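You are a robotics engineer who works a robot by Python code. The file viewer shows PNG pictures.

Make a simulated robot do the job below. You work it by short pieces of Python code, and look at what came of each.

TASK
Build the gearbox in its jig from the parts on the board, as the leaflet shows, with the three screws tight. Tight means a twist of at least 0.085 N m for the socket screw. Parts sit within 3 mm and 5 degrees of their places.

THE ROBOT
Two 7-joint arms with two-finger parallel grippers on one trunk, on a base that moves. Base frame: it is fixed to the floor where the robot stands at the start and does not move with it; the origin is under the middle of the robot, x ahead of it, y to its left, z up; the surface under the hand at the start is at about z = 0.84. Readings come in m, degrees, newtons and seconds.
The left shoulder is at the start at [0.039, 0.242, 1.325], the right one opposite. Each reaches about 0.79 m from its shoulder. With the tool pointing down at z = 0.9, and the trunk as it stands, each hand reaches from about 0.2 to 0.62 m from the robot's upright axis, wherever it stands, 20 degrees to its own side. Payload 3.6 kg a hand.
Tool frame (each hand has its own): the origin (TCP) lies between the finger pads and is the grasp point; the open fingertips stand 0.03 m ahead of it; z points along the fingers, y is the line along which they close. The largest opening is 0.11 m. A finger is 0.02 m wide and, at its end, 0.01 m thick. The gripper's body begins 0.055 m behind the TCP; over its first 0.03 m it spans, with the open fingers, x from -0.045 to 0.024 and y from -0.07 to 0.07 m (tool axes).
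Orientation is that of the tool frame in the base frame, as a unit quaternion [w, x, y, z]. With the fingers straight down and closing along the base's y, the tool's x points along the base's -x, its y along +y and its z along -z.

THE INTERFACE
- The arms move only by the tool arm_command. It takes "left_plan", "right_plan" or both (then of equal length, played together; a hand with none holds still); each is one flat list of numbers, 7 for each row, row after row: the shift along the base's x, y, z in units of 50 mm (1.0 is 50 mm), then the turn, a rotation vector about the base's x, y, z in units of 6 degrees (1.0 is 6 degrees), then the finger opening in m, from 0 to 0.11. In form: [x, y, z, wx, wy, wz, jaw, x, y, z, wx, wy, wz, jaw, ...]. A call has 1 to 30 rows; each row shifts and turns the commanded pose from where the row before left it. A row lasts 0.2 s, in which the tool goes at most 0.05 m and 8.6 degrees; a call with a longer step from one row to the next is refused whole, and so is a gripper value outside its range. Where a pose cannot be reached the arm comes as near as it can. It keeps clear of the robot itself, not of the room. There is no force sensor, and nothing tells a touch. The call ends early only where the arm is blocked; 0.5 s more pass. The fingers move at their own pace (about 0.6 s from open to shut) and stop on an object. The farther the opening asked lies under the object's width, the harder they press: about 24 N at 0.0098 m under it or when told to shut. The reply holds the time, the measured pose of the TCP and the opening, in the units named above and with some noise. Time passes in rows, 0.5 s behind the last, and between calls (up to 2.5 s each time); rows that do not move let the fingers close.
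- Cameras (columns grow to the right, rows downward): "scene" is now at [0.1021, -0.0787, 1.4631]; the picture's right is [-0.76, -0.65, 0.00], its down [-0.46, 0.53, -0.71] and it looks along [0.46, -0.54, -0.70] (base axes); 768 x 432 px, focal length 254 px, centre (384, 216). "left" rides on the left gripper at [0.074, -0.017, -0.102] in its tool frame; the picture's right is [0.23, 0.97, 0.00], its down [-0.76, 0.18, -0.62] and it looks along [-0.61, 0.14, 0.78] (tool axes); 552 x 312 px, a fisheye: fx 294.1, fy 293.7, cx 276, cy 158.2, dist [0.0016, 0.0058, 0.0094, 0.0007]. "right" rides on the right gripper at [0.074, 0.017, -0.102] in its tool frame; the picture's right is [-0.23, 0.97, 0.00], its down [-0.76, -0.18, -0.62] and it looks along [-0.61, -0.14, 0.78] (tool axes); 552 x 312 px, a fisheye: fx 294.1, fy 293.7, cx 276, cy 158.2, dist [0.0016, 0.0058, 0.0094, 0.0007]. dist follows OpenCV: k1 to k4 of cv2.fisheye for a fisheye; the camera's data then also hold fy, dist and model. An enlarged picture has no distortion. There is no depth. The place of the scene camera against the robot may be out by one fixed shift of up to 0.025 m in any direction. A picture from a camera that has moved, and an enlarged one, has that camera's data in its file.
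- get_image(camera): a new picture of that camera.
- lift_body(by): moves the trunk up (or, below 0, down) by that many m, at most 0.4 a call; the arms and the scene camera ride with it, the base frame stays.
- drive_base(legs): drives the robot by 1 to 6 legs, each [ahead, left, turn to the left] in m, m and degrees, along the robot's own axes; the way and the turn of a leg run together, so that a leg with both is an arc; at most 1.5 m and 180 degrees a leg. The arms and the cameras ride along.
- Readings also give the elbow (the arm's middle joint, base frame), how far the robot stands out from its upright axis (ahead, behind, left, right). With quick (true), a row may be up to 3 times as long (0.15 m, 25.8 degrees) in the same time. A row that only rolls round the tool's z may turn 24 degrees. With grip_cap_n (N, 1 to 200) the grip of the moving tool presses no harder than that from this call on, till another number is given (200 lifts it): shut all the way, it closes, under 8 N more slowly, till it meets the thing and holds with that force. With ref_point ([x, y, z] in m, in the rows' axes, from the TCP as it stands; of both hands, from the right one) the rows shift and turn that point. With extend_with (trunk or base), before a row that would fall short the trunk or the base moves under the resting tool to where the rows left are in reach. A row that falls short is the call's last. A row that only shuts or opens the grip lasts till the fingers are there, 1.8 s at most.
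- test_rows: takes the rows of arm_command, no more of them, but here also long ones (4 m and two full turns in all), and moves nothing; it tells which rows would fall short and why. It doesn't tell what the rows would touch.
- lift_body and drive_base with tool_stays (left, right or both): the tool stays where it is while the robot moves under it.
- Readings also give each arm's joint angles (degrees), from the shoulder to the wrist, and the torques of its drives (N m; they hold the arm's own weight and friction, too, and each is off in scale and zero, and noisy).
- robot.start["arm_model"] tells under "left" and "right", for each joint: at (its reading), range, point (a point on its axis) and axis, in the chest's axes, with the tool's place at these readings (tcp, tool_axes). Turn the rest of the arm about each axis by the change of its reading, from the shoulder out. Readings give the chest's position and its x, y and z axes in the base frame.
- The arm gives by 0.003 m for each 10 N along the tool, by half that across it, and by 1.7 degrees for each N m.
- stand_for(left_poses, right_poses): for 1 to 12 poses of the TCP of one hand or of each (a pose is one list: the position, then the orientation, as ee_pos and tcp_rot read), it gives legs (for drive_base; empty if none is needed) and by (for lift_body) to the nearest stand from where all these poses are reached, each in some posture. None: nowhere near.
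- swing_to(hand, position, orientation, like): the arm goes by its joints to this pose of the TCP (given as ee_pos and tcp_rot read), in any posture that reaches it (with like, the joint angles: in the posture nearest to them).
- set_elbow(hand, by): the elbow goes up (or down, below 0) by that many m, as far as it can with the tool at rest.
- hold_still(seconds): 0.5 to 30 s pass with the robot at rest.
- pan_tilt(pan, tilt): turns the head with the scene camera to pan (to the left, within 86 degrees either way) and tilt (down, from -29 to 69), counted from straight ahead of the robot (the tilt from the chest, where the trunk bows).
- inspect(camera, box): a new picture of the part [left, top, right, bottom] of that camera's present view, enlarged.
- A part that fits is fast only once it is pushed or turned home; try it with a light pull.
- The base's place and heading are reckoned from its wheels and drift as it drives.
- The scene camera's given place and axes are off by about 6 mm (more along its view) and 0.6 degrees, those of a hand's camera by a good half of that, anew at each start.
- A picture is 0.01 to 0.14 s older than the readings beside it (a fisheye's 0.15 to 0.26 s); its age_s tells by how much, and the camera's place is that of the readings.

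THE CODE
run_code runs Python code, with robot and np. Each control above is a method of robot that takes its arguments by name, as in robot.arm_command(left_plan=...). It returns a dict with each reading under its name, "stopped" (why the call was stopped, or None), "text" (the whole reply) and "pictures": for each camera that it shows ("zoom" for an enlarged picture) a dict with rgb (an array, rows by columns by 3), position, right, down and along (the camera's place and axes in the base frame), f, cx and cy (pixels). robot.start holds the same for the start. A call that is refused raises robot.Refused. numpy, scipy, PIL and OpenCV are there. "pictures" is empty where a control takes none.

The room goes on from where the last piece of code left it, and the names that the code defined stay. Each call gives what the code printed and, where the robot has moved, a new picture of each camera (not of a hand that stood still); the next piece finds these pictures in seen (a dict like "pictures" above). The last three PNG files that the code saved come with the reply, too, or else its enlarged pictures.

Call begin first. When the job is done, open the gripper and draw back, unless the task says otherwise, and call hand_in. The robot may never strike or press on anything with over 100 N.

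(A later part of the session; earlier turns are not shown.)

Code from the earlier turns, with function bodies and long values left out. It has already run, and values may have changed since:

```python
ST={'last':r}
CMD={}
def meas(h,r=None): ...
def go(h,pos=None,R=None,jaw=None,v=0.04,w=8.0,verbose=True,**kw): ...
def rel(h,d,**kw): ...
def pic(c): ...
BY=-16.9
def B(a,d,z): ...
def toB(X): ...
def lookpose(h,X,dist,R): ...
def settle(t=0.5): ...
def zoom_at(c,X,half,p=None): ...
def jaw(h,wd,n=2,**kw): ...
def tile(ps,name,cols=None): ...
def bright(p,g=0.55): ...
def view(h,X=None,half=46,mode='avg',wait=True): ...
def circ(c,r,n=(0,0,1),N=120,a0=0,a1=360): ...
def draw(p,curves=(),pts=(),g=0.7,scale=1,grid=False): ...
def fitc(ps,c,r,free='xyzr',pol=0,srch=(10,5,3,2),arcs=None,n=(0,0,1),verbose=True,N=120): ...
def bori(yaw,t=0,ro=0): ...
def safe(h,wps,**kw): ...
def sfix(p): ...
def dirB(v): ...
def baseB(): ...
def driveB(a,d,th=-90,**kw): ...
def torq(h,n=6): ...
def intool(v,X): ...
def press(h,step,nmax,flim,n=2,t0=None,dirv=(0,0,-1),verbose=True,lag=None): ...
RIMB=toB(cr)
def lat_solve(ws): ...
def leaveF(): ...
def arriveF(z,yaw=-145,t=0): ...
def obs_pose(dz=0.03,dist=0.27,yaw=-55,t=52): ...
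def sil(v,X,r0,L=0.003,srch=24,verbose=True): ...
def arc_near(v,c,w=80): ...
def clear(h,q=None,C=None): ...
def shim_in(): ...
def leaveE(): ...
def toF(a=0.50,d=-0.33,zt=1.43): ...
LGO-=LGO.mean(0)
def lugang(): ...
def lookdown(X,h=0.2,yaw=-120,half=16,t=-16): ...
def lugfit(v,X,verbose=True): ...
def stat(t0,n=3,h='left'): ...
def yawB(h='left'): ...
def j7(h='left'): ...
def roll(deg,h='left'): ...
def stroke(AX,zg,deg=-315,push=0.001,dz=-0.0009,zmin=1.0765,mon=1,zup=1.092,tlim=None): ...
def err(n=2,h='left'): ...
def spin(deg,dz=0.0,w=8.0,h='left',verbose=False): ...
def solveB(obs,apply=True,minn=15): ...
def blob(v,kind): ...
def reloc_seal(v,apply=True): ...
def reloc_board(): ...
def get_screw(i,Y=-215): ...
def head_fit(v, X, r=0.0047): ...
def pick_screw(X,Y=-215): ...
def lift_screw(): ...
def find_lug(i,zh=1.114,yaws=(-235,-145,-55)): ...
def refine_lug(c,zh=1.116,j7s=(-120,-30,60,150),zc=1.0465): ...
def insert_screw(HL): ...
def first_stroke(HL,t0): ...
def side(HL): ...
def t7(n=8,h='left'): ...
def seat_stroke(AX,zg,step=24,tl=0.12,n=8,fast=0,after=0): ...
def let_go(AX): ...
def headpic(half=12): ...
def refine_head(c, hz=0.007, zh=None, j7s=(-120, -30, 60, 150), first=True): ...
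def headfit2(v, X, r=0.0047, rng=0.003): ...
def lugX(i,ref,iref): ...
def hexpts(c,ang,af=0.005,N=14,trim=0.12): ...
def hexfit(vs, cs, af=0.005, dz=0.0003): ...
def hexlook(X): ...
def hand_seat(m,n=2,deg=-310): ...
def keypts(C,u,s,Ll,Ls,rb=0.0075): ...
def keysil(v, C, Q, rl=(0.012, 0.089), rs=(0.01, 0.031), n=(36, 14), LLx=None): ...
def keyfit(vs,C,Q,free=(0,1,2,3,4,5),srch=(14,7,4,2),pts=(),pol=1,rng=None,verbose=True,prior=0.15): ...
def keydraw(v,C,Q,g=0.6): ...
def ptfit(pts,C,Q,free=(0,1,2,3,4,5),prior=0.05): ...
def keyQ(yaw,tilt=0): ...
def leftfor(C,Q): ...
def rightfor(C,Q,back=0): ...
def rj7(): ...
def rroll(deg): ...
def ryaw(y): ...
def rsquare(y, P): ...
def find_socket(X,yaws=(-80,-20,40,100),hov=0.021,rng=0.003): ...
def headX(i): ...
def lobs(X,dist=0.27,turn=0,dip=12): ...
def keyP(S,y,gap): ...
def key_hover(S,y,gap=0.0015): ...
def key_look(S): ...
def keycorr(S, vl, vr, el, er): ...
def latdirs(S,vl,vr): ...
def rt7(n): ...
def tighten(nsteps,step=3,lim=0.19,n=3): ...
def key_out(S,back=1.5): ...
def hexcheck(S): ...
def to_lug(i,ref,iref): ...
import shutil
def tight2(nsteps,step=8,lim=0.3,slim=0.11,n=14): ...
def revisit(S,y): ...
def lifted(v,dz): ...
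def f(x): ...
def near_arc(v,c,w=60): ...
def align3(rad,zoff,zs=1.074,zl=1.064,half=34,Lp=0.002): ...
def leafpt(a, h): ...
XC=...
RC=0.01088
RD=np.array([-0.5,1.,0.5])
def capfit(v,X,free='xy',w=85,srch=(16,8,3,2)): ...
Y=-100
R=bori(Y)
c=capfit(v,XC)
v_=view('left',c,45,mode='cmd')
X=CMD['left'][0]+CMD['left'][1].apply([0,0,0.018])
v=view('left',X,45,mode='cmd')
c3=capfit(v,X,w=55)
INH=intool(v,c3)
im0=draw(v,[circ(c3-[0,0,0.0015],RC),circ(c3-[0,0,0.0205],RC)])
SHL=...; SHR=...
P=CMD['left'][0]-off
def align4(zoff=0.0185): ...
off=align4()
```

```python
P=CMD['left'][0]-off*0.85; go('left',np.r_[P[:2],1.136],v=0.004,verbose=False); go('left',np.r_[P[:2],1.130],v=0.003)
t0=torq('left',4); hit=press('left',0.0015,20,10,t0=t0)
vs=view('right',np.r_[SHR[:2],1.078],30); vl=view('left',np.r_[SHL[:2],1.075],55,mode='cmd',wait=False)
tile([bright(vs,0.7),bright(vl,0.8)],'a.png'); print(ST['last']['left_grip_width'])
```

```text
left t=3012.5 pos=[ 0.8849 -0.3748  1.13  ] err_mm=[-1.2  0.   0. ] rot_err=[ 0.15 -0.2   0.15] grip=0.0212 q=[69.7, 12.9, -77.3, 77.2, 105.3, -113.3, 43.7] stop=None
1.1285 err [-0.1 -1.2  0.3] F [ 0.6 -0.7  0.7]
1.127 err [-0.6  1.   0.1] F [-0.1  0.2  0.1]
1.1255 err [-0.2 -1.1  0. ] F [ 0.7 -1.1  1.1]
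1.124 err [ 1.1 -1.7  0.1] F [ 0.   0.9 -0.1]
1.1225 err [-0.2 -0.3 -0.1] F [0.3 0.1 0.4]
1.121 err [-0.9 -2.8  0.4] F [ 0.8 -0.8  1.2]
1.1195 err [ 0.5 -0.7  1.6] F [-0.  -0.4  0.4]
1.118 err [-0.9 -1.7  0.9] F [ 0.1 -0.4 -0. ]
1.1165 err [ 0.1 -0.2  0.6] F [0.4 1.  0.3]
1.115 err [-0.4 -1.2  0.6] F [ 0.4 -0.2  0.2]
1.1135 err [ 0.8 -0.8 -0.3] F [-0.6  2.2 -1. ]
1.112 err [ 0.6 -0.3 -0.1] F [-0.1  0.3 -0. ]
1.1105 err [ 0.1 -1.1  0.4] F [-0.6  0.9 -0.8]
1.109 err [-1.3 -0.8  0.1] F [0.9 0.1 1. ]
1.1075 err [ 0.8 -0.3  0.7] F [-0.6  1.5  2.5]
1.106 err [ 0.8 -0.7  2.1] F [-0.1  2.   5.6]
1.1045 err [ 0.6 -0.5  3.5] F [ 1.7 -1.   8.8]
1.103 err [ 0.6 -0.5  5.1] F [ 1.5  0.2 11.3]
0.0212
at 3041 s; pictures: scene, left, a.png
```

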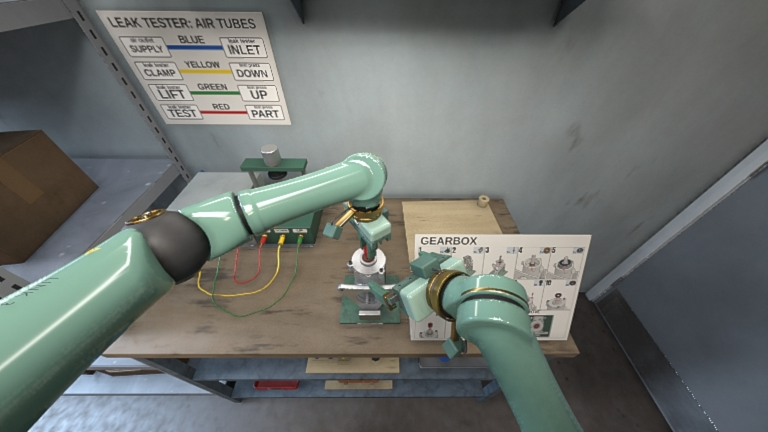

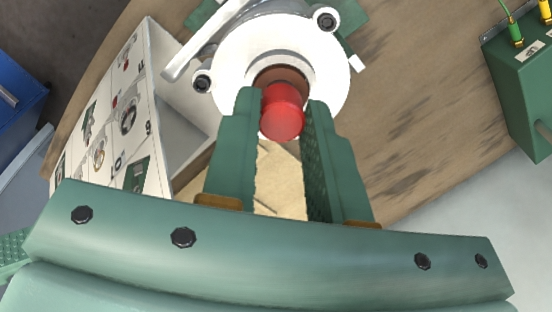

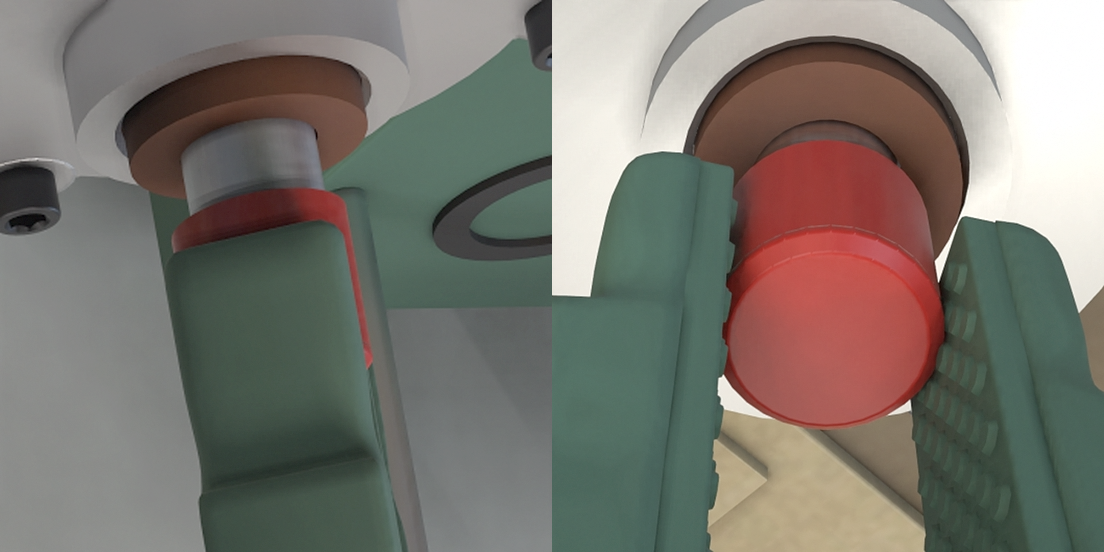

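```python
go('left',np.r_[CMD['left'][0][:2],1.1075],v=0.003,verbose=False); jaw('left',0.036,3); rel('left',[0,0,0.024],v=0.005,verbose=False)
va=view('right',np.r_[SHR[:2],1.078],30)
jaw('left',0.004,4); go('left',np.r_[CMD['left'][0][:2],1.1245],v=0.002,verbose=False); t0=torq('left',4)
press('left',0.001,7,5,t0=t0); press('left',0.002,7,22,t0=t0)
go('left',np.r_[CMD['left'][0][:2],1.135],v=0.004,verbose=False)
vb=view('right',np.r_[SHR[:2],1.078],30)
tile([bright(va,0.7),bright(vb,0.7)],'a.png')
```

```text
1.1235 err [-0.9 -1.8  2.4] F [ 1.7 -1.3  0.7]
1.1225 err [-0.  -0.9 -0.1] F [ 1.9 -1.5  1.2]
1.1215 err [ 0.5 -1.4  0.5] F [ 0.6 -0.2 -0.4]
1.1205 err [ 1.3 -1.1  0.1] F [0.5 0.8 3.7]
1.1195 err [ 1.3 -1.1  1.1] F [0.5 0.8 3. ]
1.1185 err [ 1.3 -1.2  2. ] F [1.1 0.9 5.1]
1.1165 err [ 1.3 -1.3  4. ] F [ 2.9 -1.1 11.1]
1.1145 err [ 1.  -1.   5.9] F [ 3.1 -2.6 14.9]
1.1125 err [ 1.  -1.2  7.9] F [ 2.8 -0.9 16.7]
1.1105 err [ 0.8 -0.9  9.8] F [ 3.2 -0.5 22.3]
at 3066 s; pictures: scene, left, a.png
```

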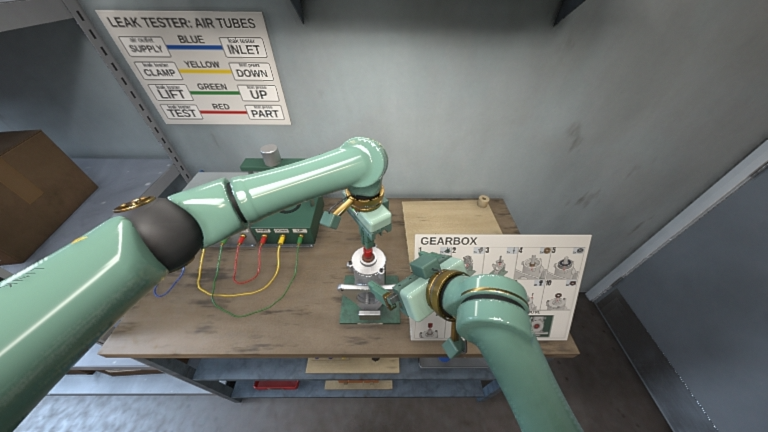

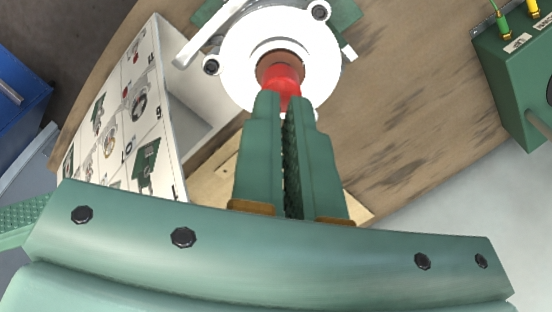

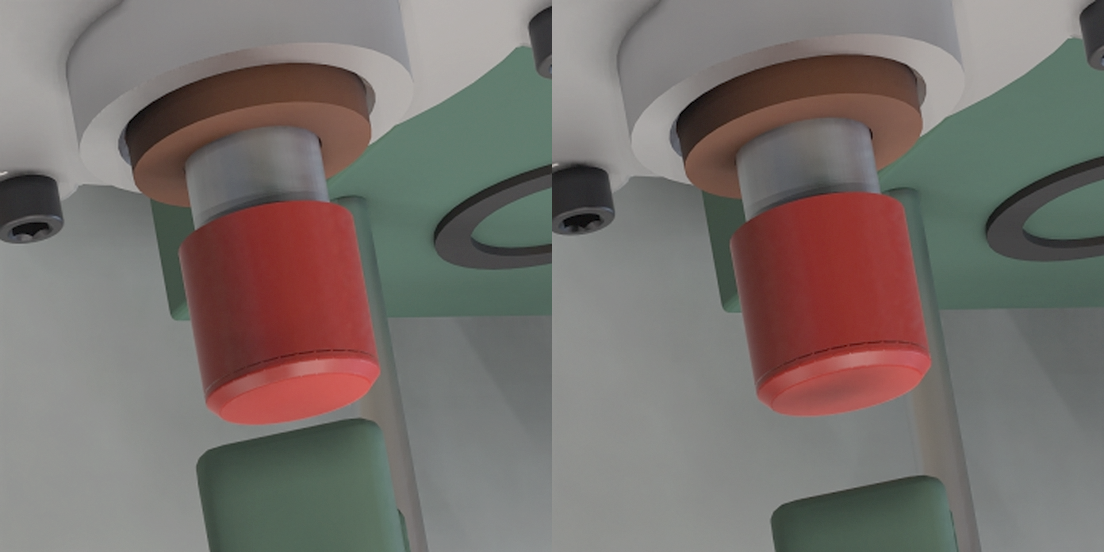

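```python
rel('left',[0,0,0.04],v=0.01,verbose=False); jaw('left',0.11,3)
w_=lookpose('left',B(*RIMB),0.27,bori(-120,-10)); r=safe('left',[w_],v=0.02)
vt=view('left',B(RIMB[0],RIMB[1]-0.01,1.0),95)
r=obs_pose(-0.03,dist=0.34,t=55)
ps=sfix(pic('scene')); zs_=sfix(zoom_at('scene',B(RIMB[0],RIMB[1]-0.02,0.97),85,ps))
vr=view('right',B(RIMB[0],RIMB[1],1.0),85)
tile([bright(vt,0.9),np.ascontiguousarray(bright(vr,0.7)[::-1,::-1])],'a.png'); tile([bright(zs_,0.8)],'b.png')
```

```text
left t=3069.6 pos=[ 0.894  -0.3738  1.2008] err_mm=[0.8 1.8 0.7] rot_err=[-0.05 -0.11 -0.11] grip=0.1101 q=[83.3, 10.4, -85.2, 70.6, 129.7, -123.6, 73.2] stop=None
at 3072 s; pictures: scene, right, left, a.png, b.png
```

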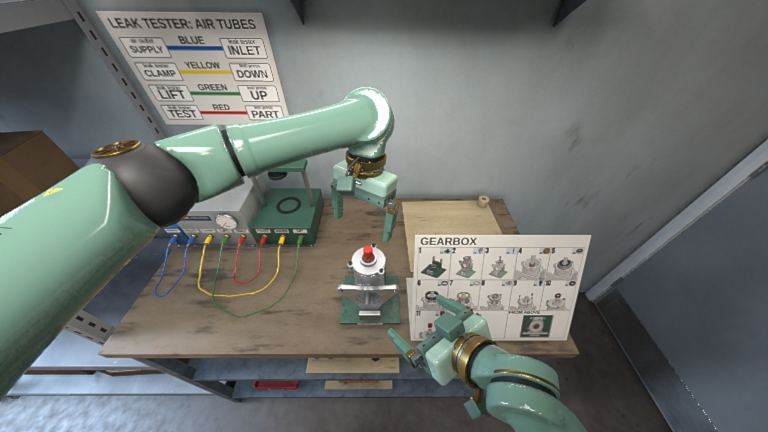

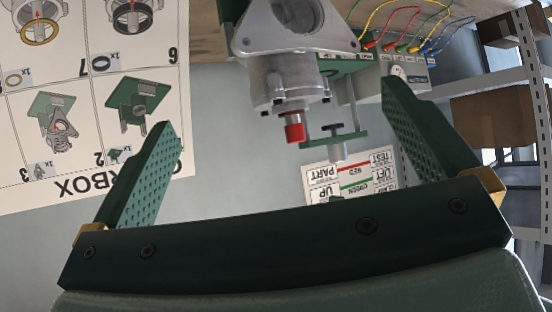

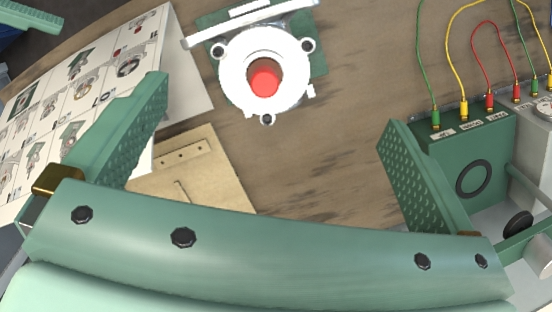

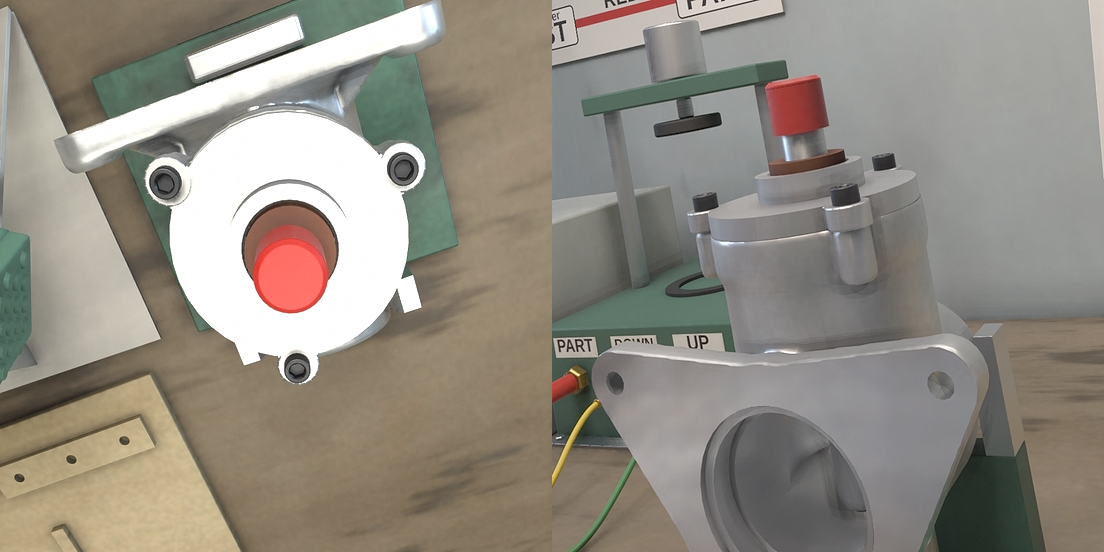

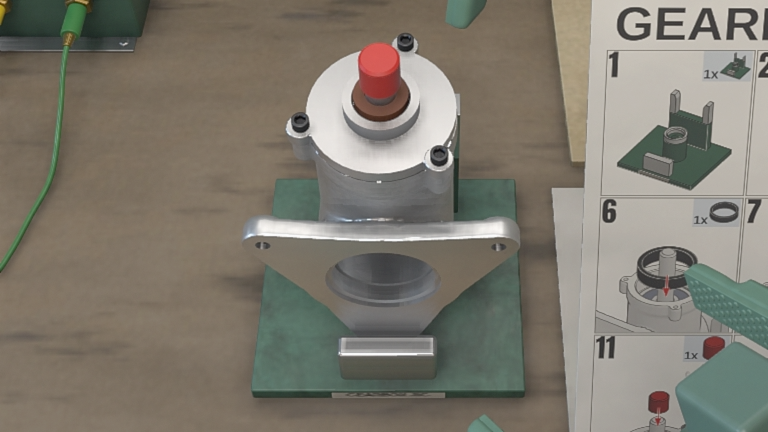

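```python
w_=lookpose('left',B(RIMB[0],RIMB[1],1.053),0.22,bori(-120,-12)); r=safe('left',[w_],v=0.015,verbose=False); print(np.round(toB(w_[0]),3))
ims=[]; Hs=[]
for i,ex in zip((0,1,2),(26,38.4,58.6)):
    X=headX(i); v=view('left',X,12); ck=headfit2(v,X,rng=0.005); a,s_=hexfit(v,ck); Hs.append(ck)
    print(i,'hex bench',round((a-BY)%60,1),'was',ex,round(s_,3)); ims.append(draw(v,[circ(ck,0.0047),hexpts(ck-[0,0,0.0003],a,N=6,trim=0)],g=0.6)[126:426,126:426])
print([np.round((toB(h)-np.mean([toB(k) for k in Hs],0))[:2]*1000,1) for h in Hs], np.round(np.array(LGO)[:,:2]*1000,1), np.round(np.mean([toB(k) for k in Hs],0),4),RIMB)
tile(ims,'a.png')
leaveF(); print(ST['last']['left_grip_width'],ST['last']['right_grip_width'],np.round(toB(meas('left')[0]),3),np.round(toB(meas('right')[0]),3))
```

```text
[0.544 0.165 1.164]
0 hex bench 27.6 was 26 0.027
1 hex bench 42.9 was 38.4 0.019
2 hex bench 52.9 was 58.6 0.016
[array([-31.5, -31.1]), array([ 42.7, -11.6]), array([-11.2,  42.7])] [[-31.7 -30.7]
 [ 42.6 -12. ]
 [-10.9  42.7]] [0.5426 0.1517 1.053 ] [0.5433 0.1508 1.0398]
0.1101 0.1097 [ 0.994 -0.156  1.339] [ 0.427 -0.016  1.092]
at 3078 s; pictures: scene, left, a.png
```

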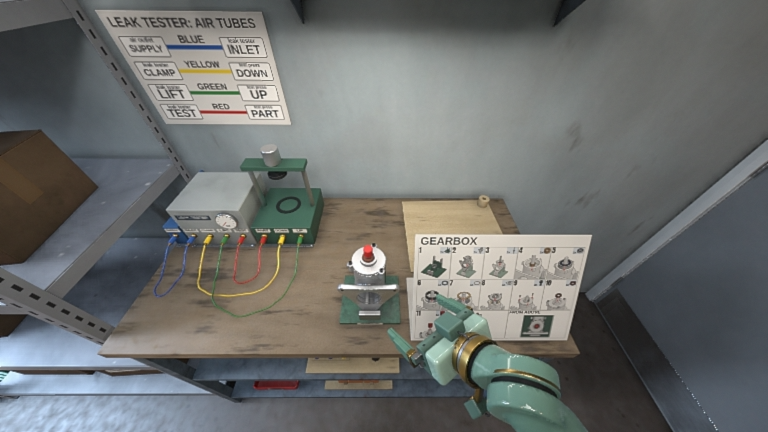

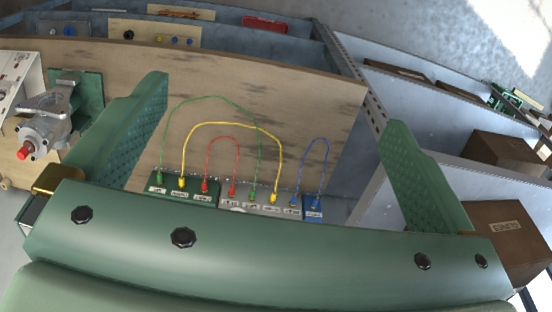

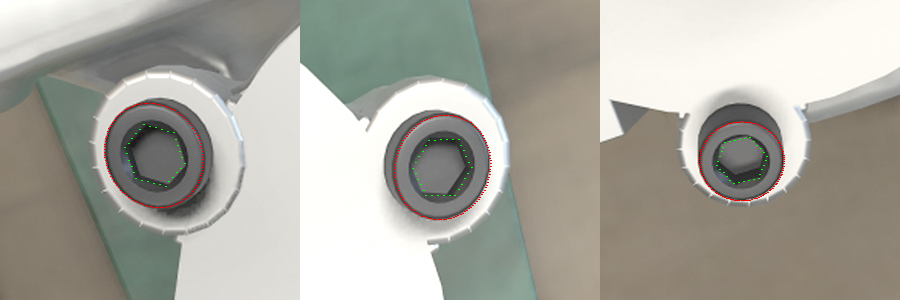

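```python
ok=driveB(0.48,-0.45); r=robot.pan_tilt(pan=0,tilt=40); ST['last']=r; settle(1.0)
ps=sfix(pic('scene')); z=sfix(zoom_at('scene',B(RIMB[0]-0.1,RIMB[1],0.97),130,ps)); tile([bright(z,0.8)],'a.png'); print(ok,baseB())
```

```text
True [  0.4827  -0.4478 -90.2163]
at 3082 s; pictures: scene, right, left, a.png
```

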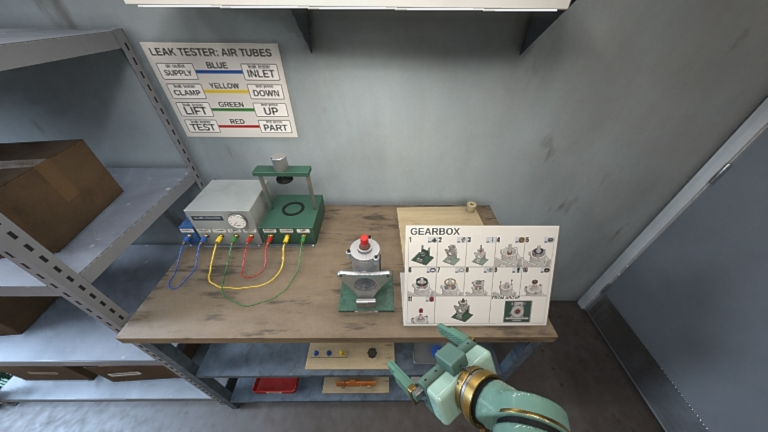

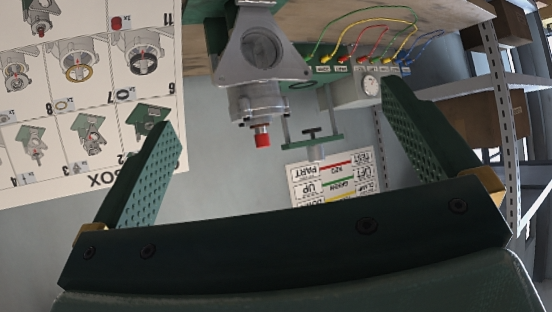

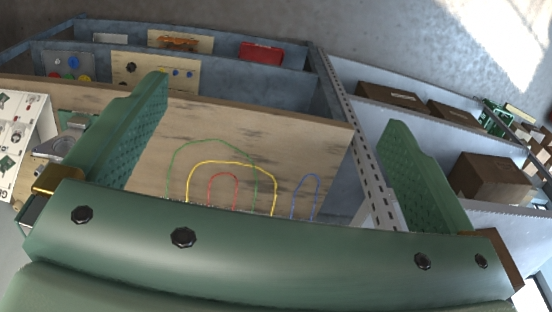

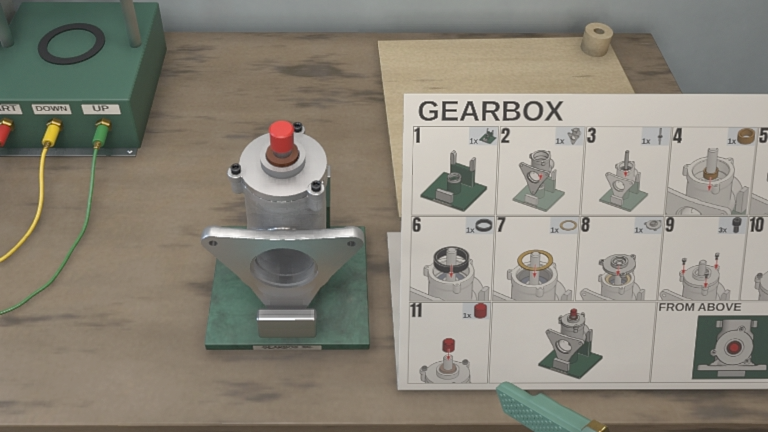

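Request:
hand_in()

```text
Handed in.
```

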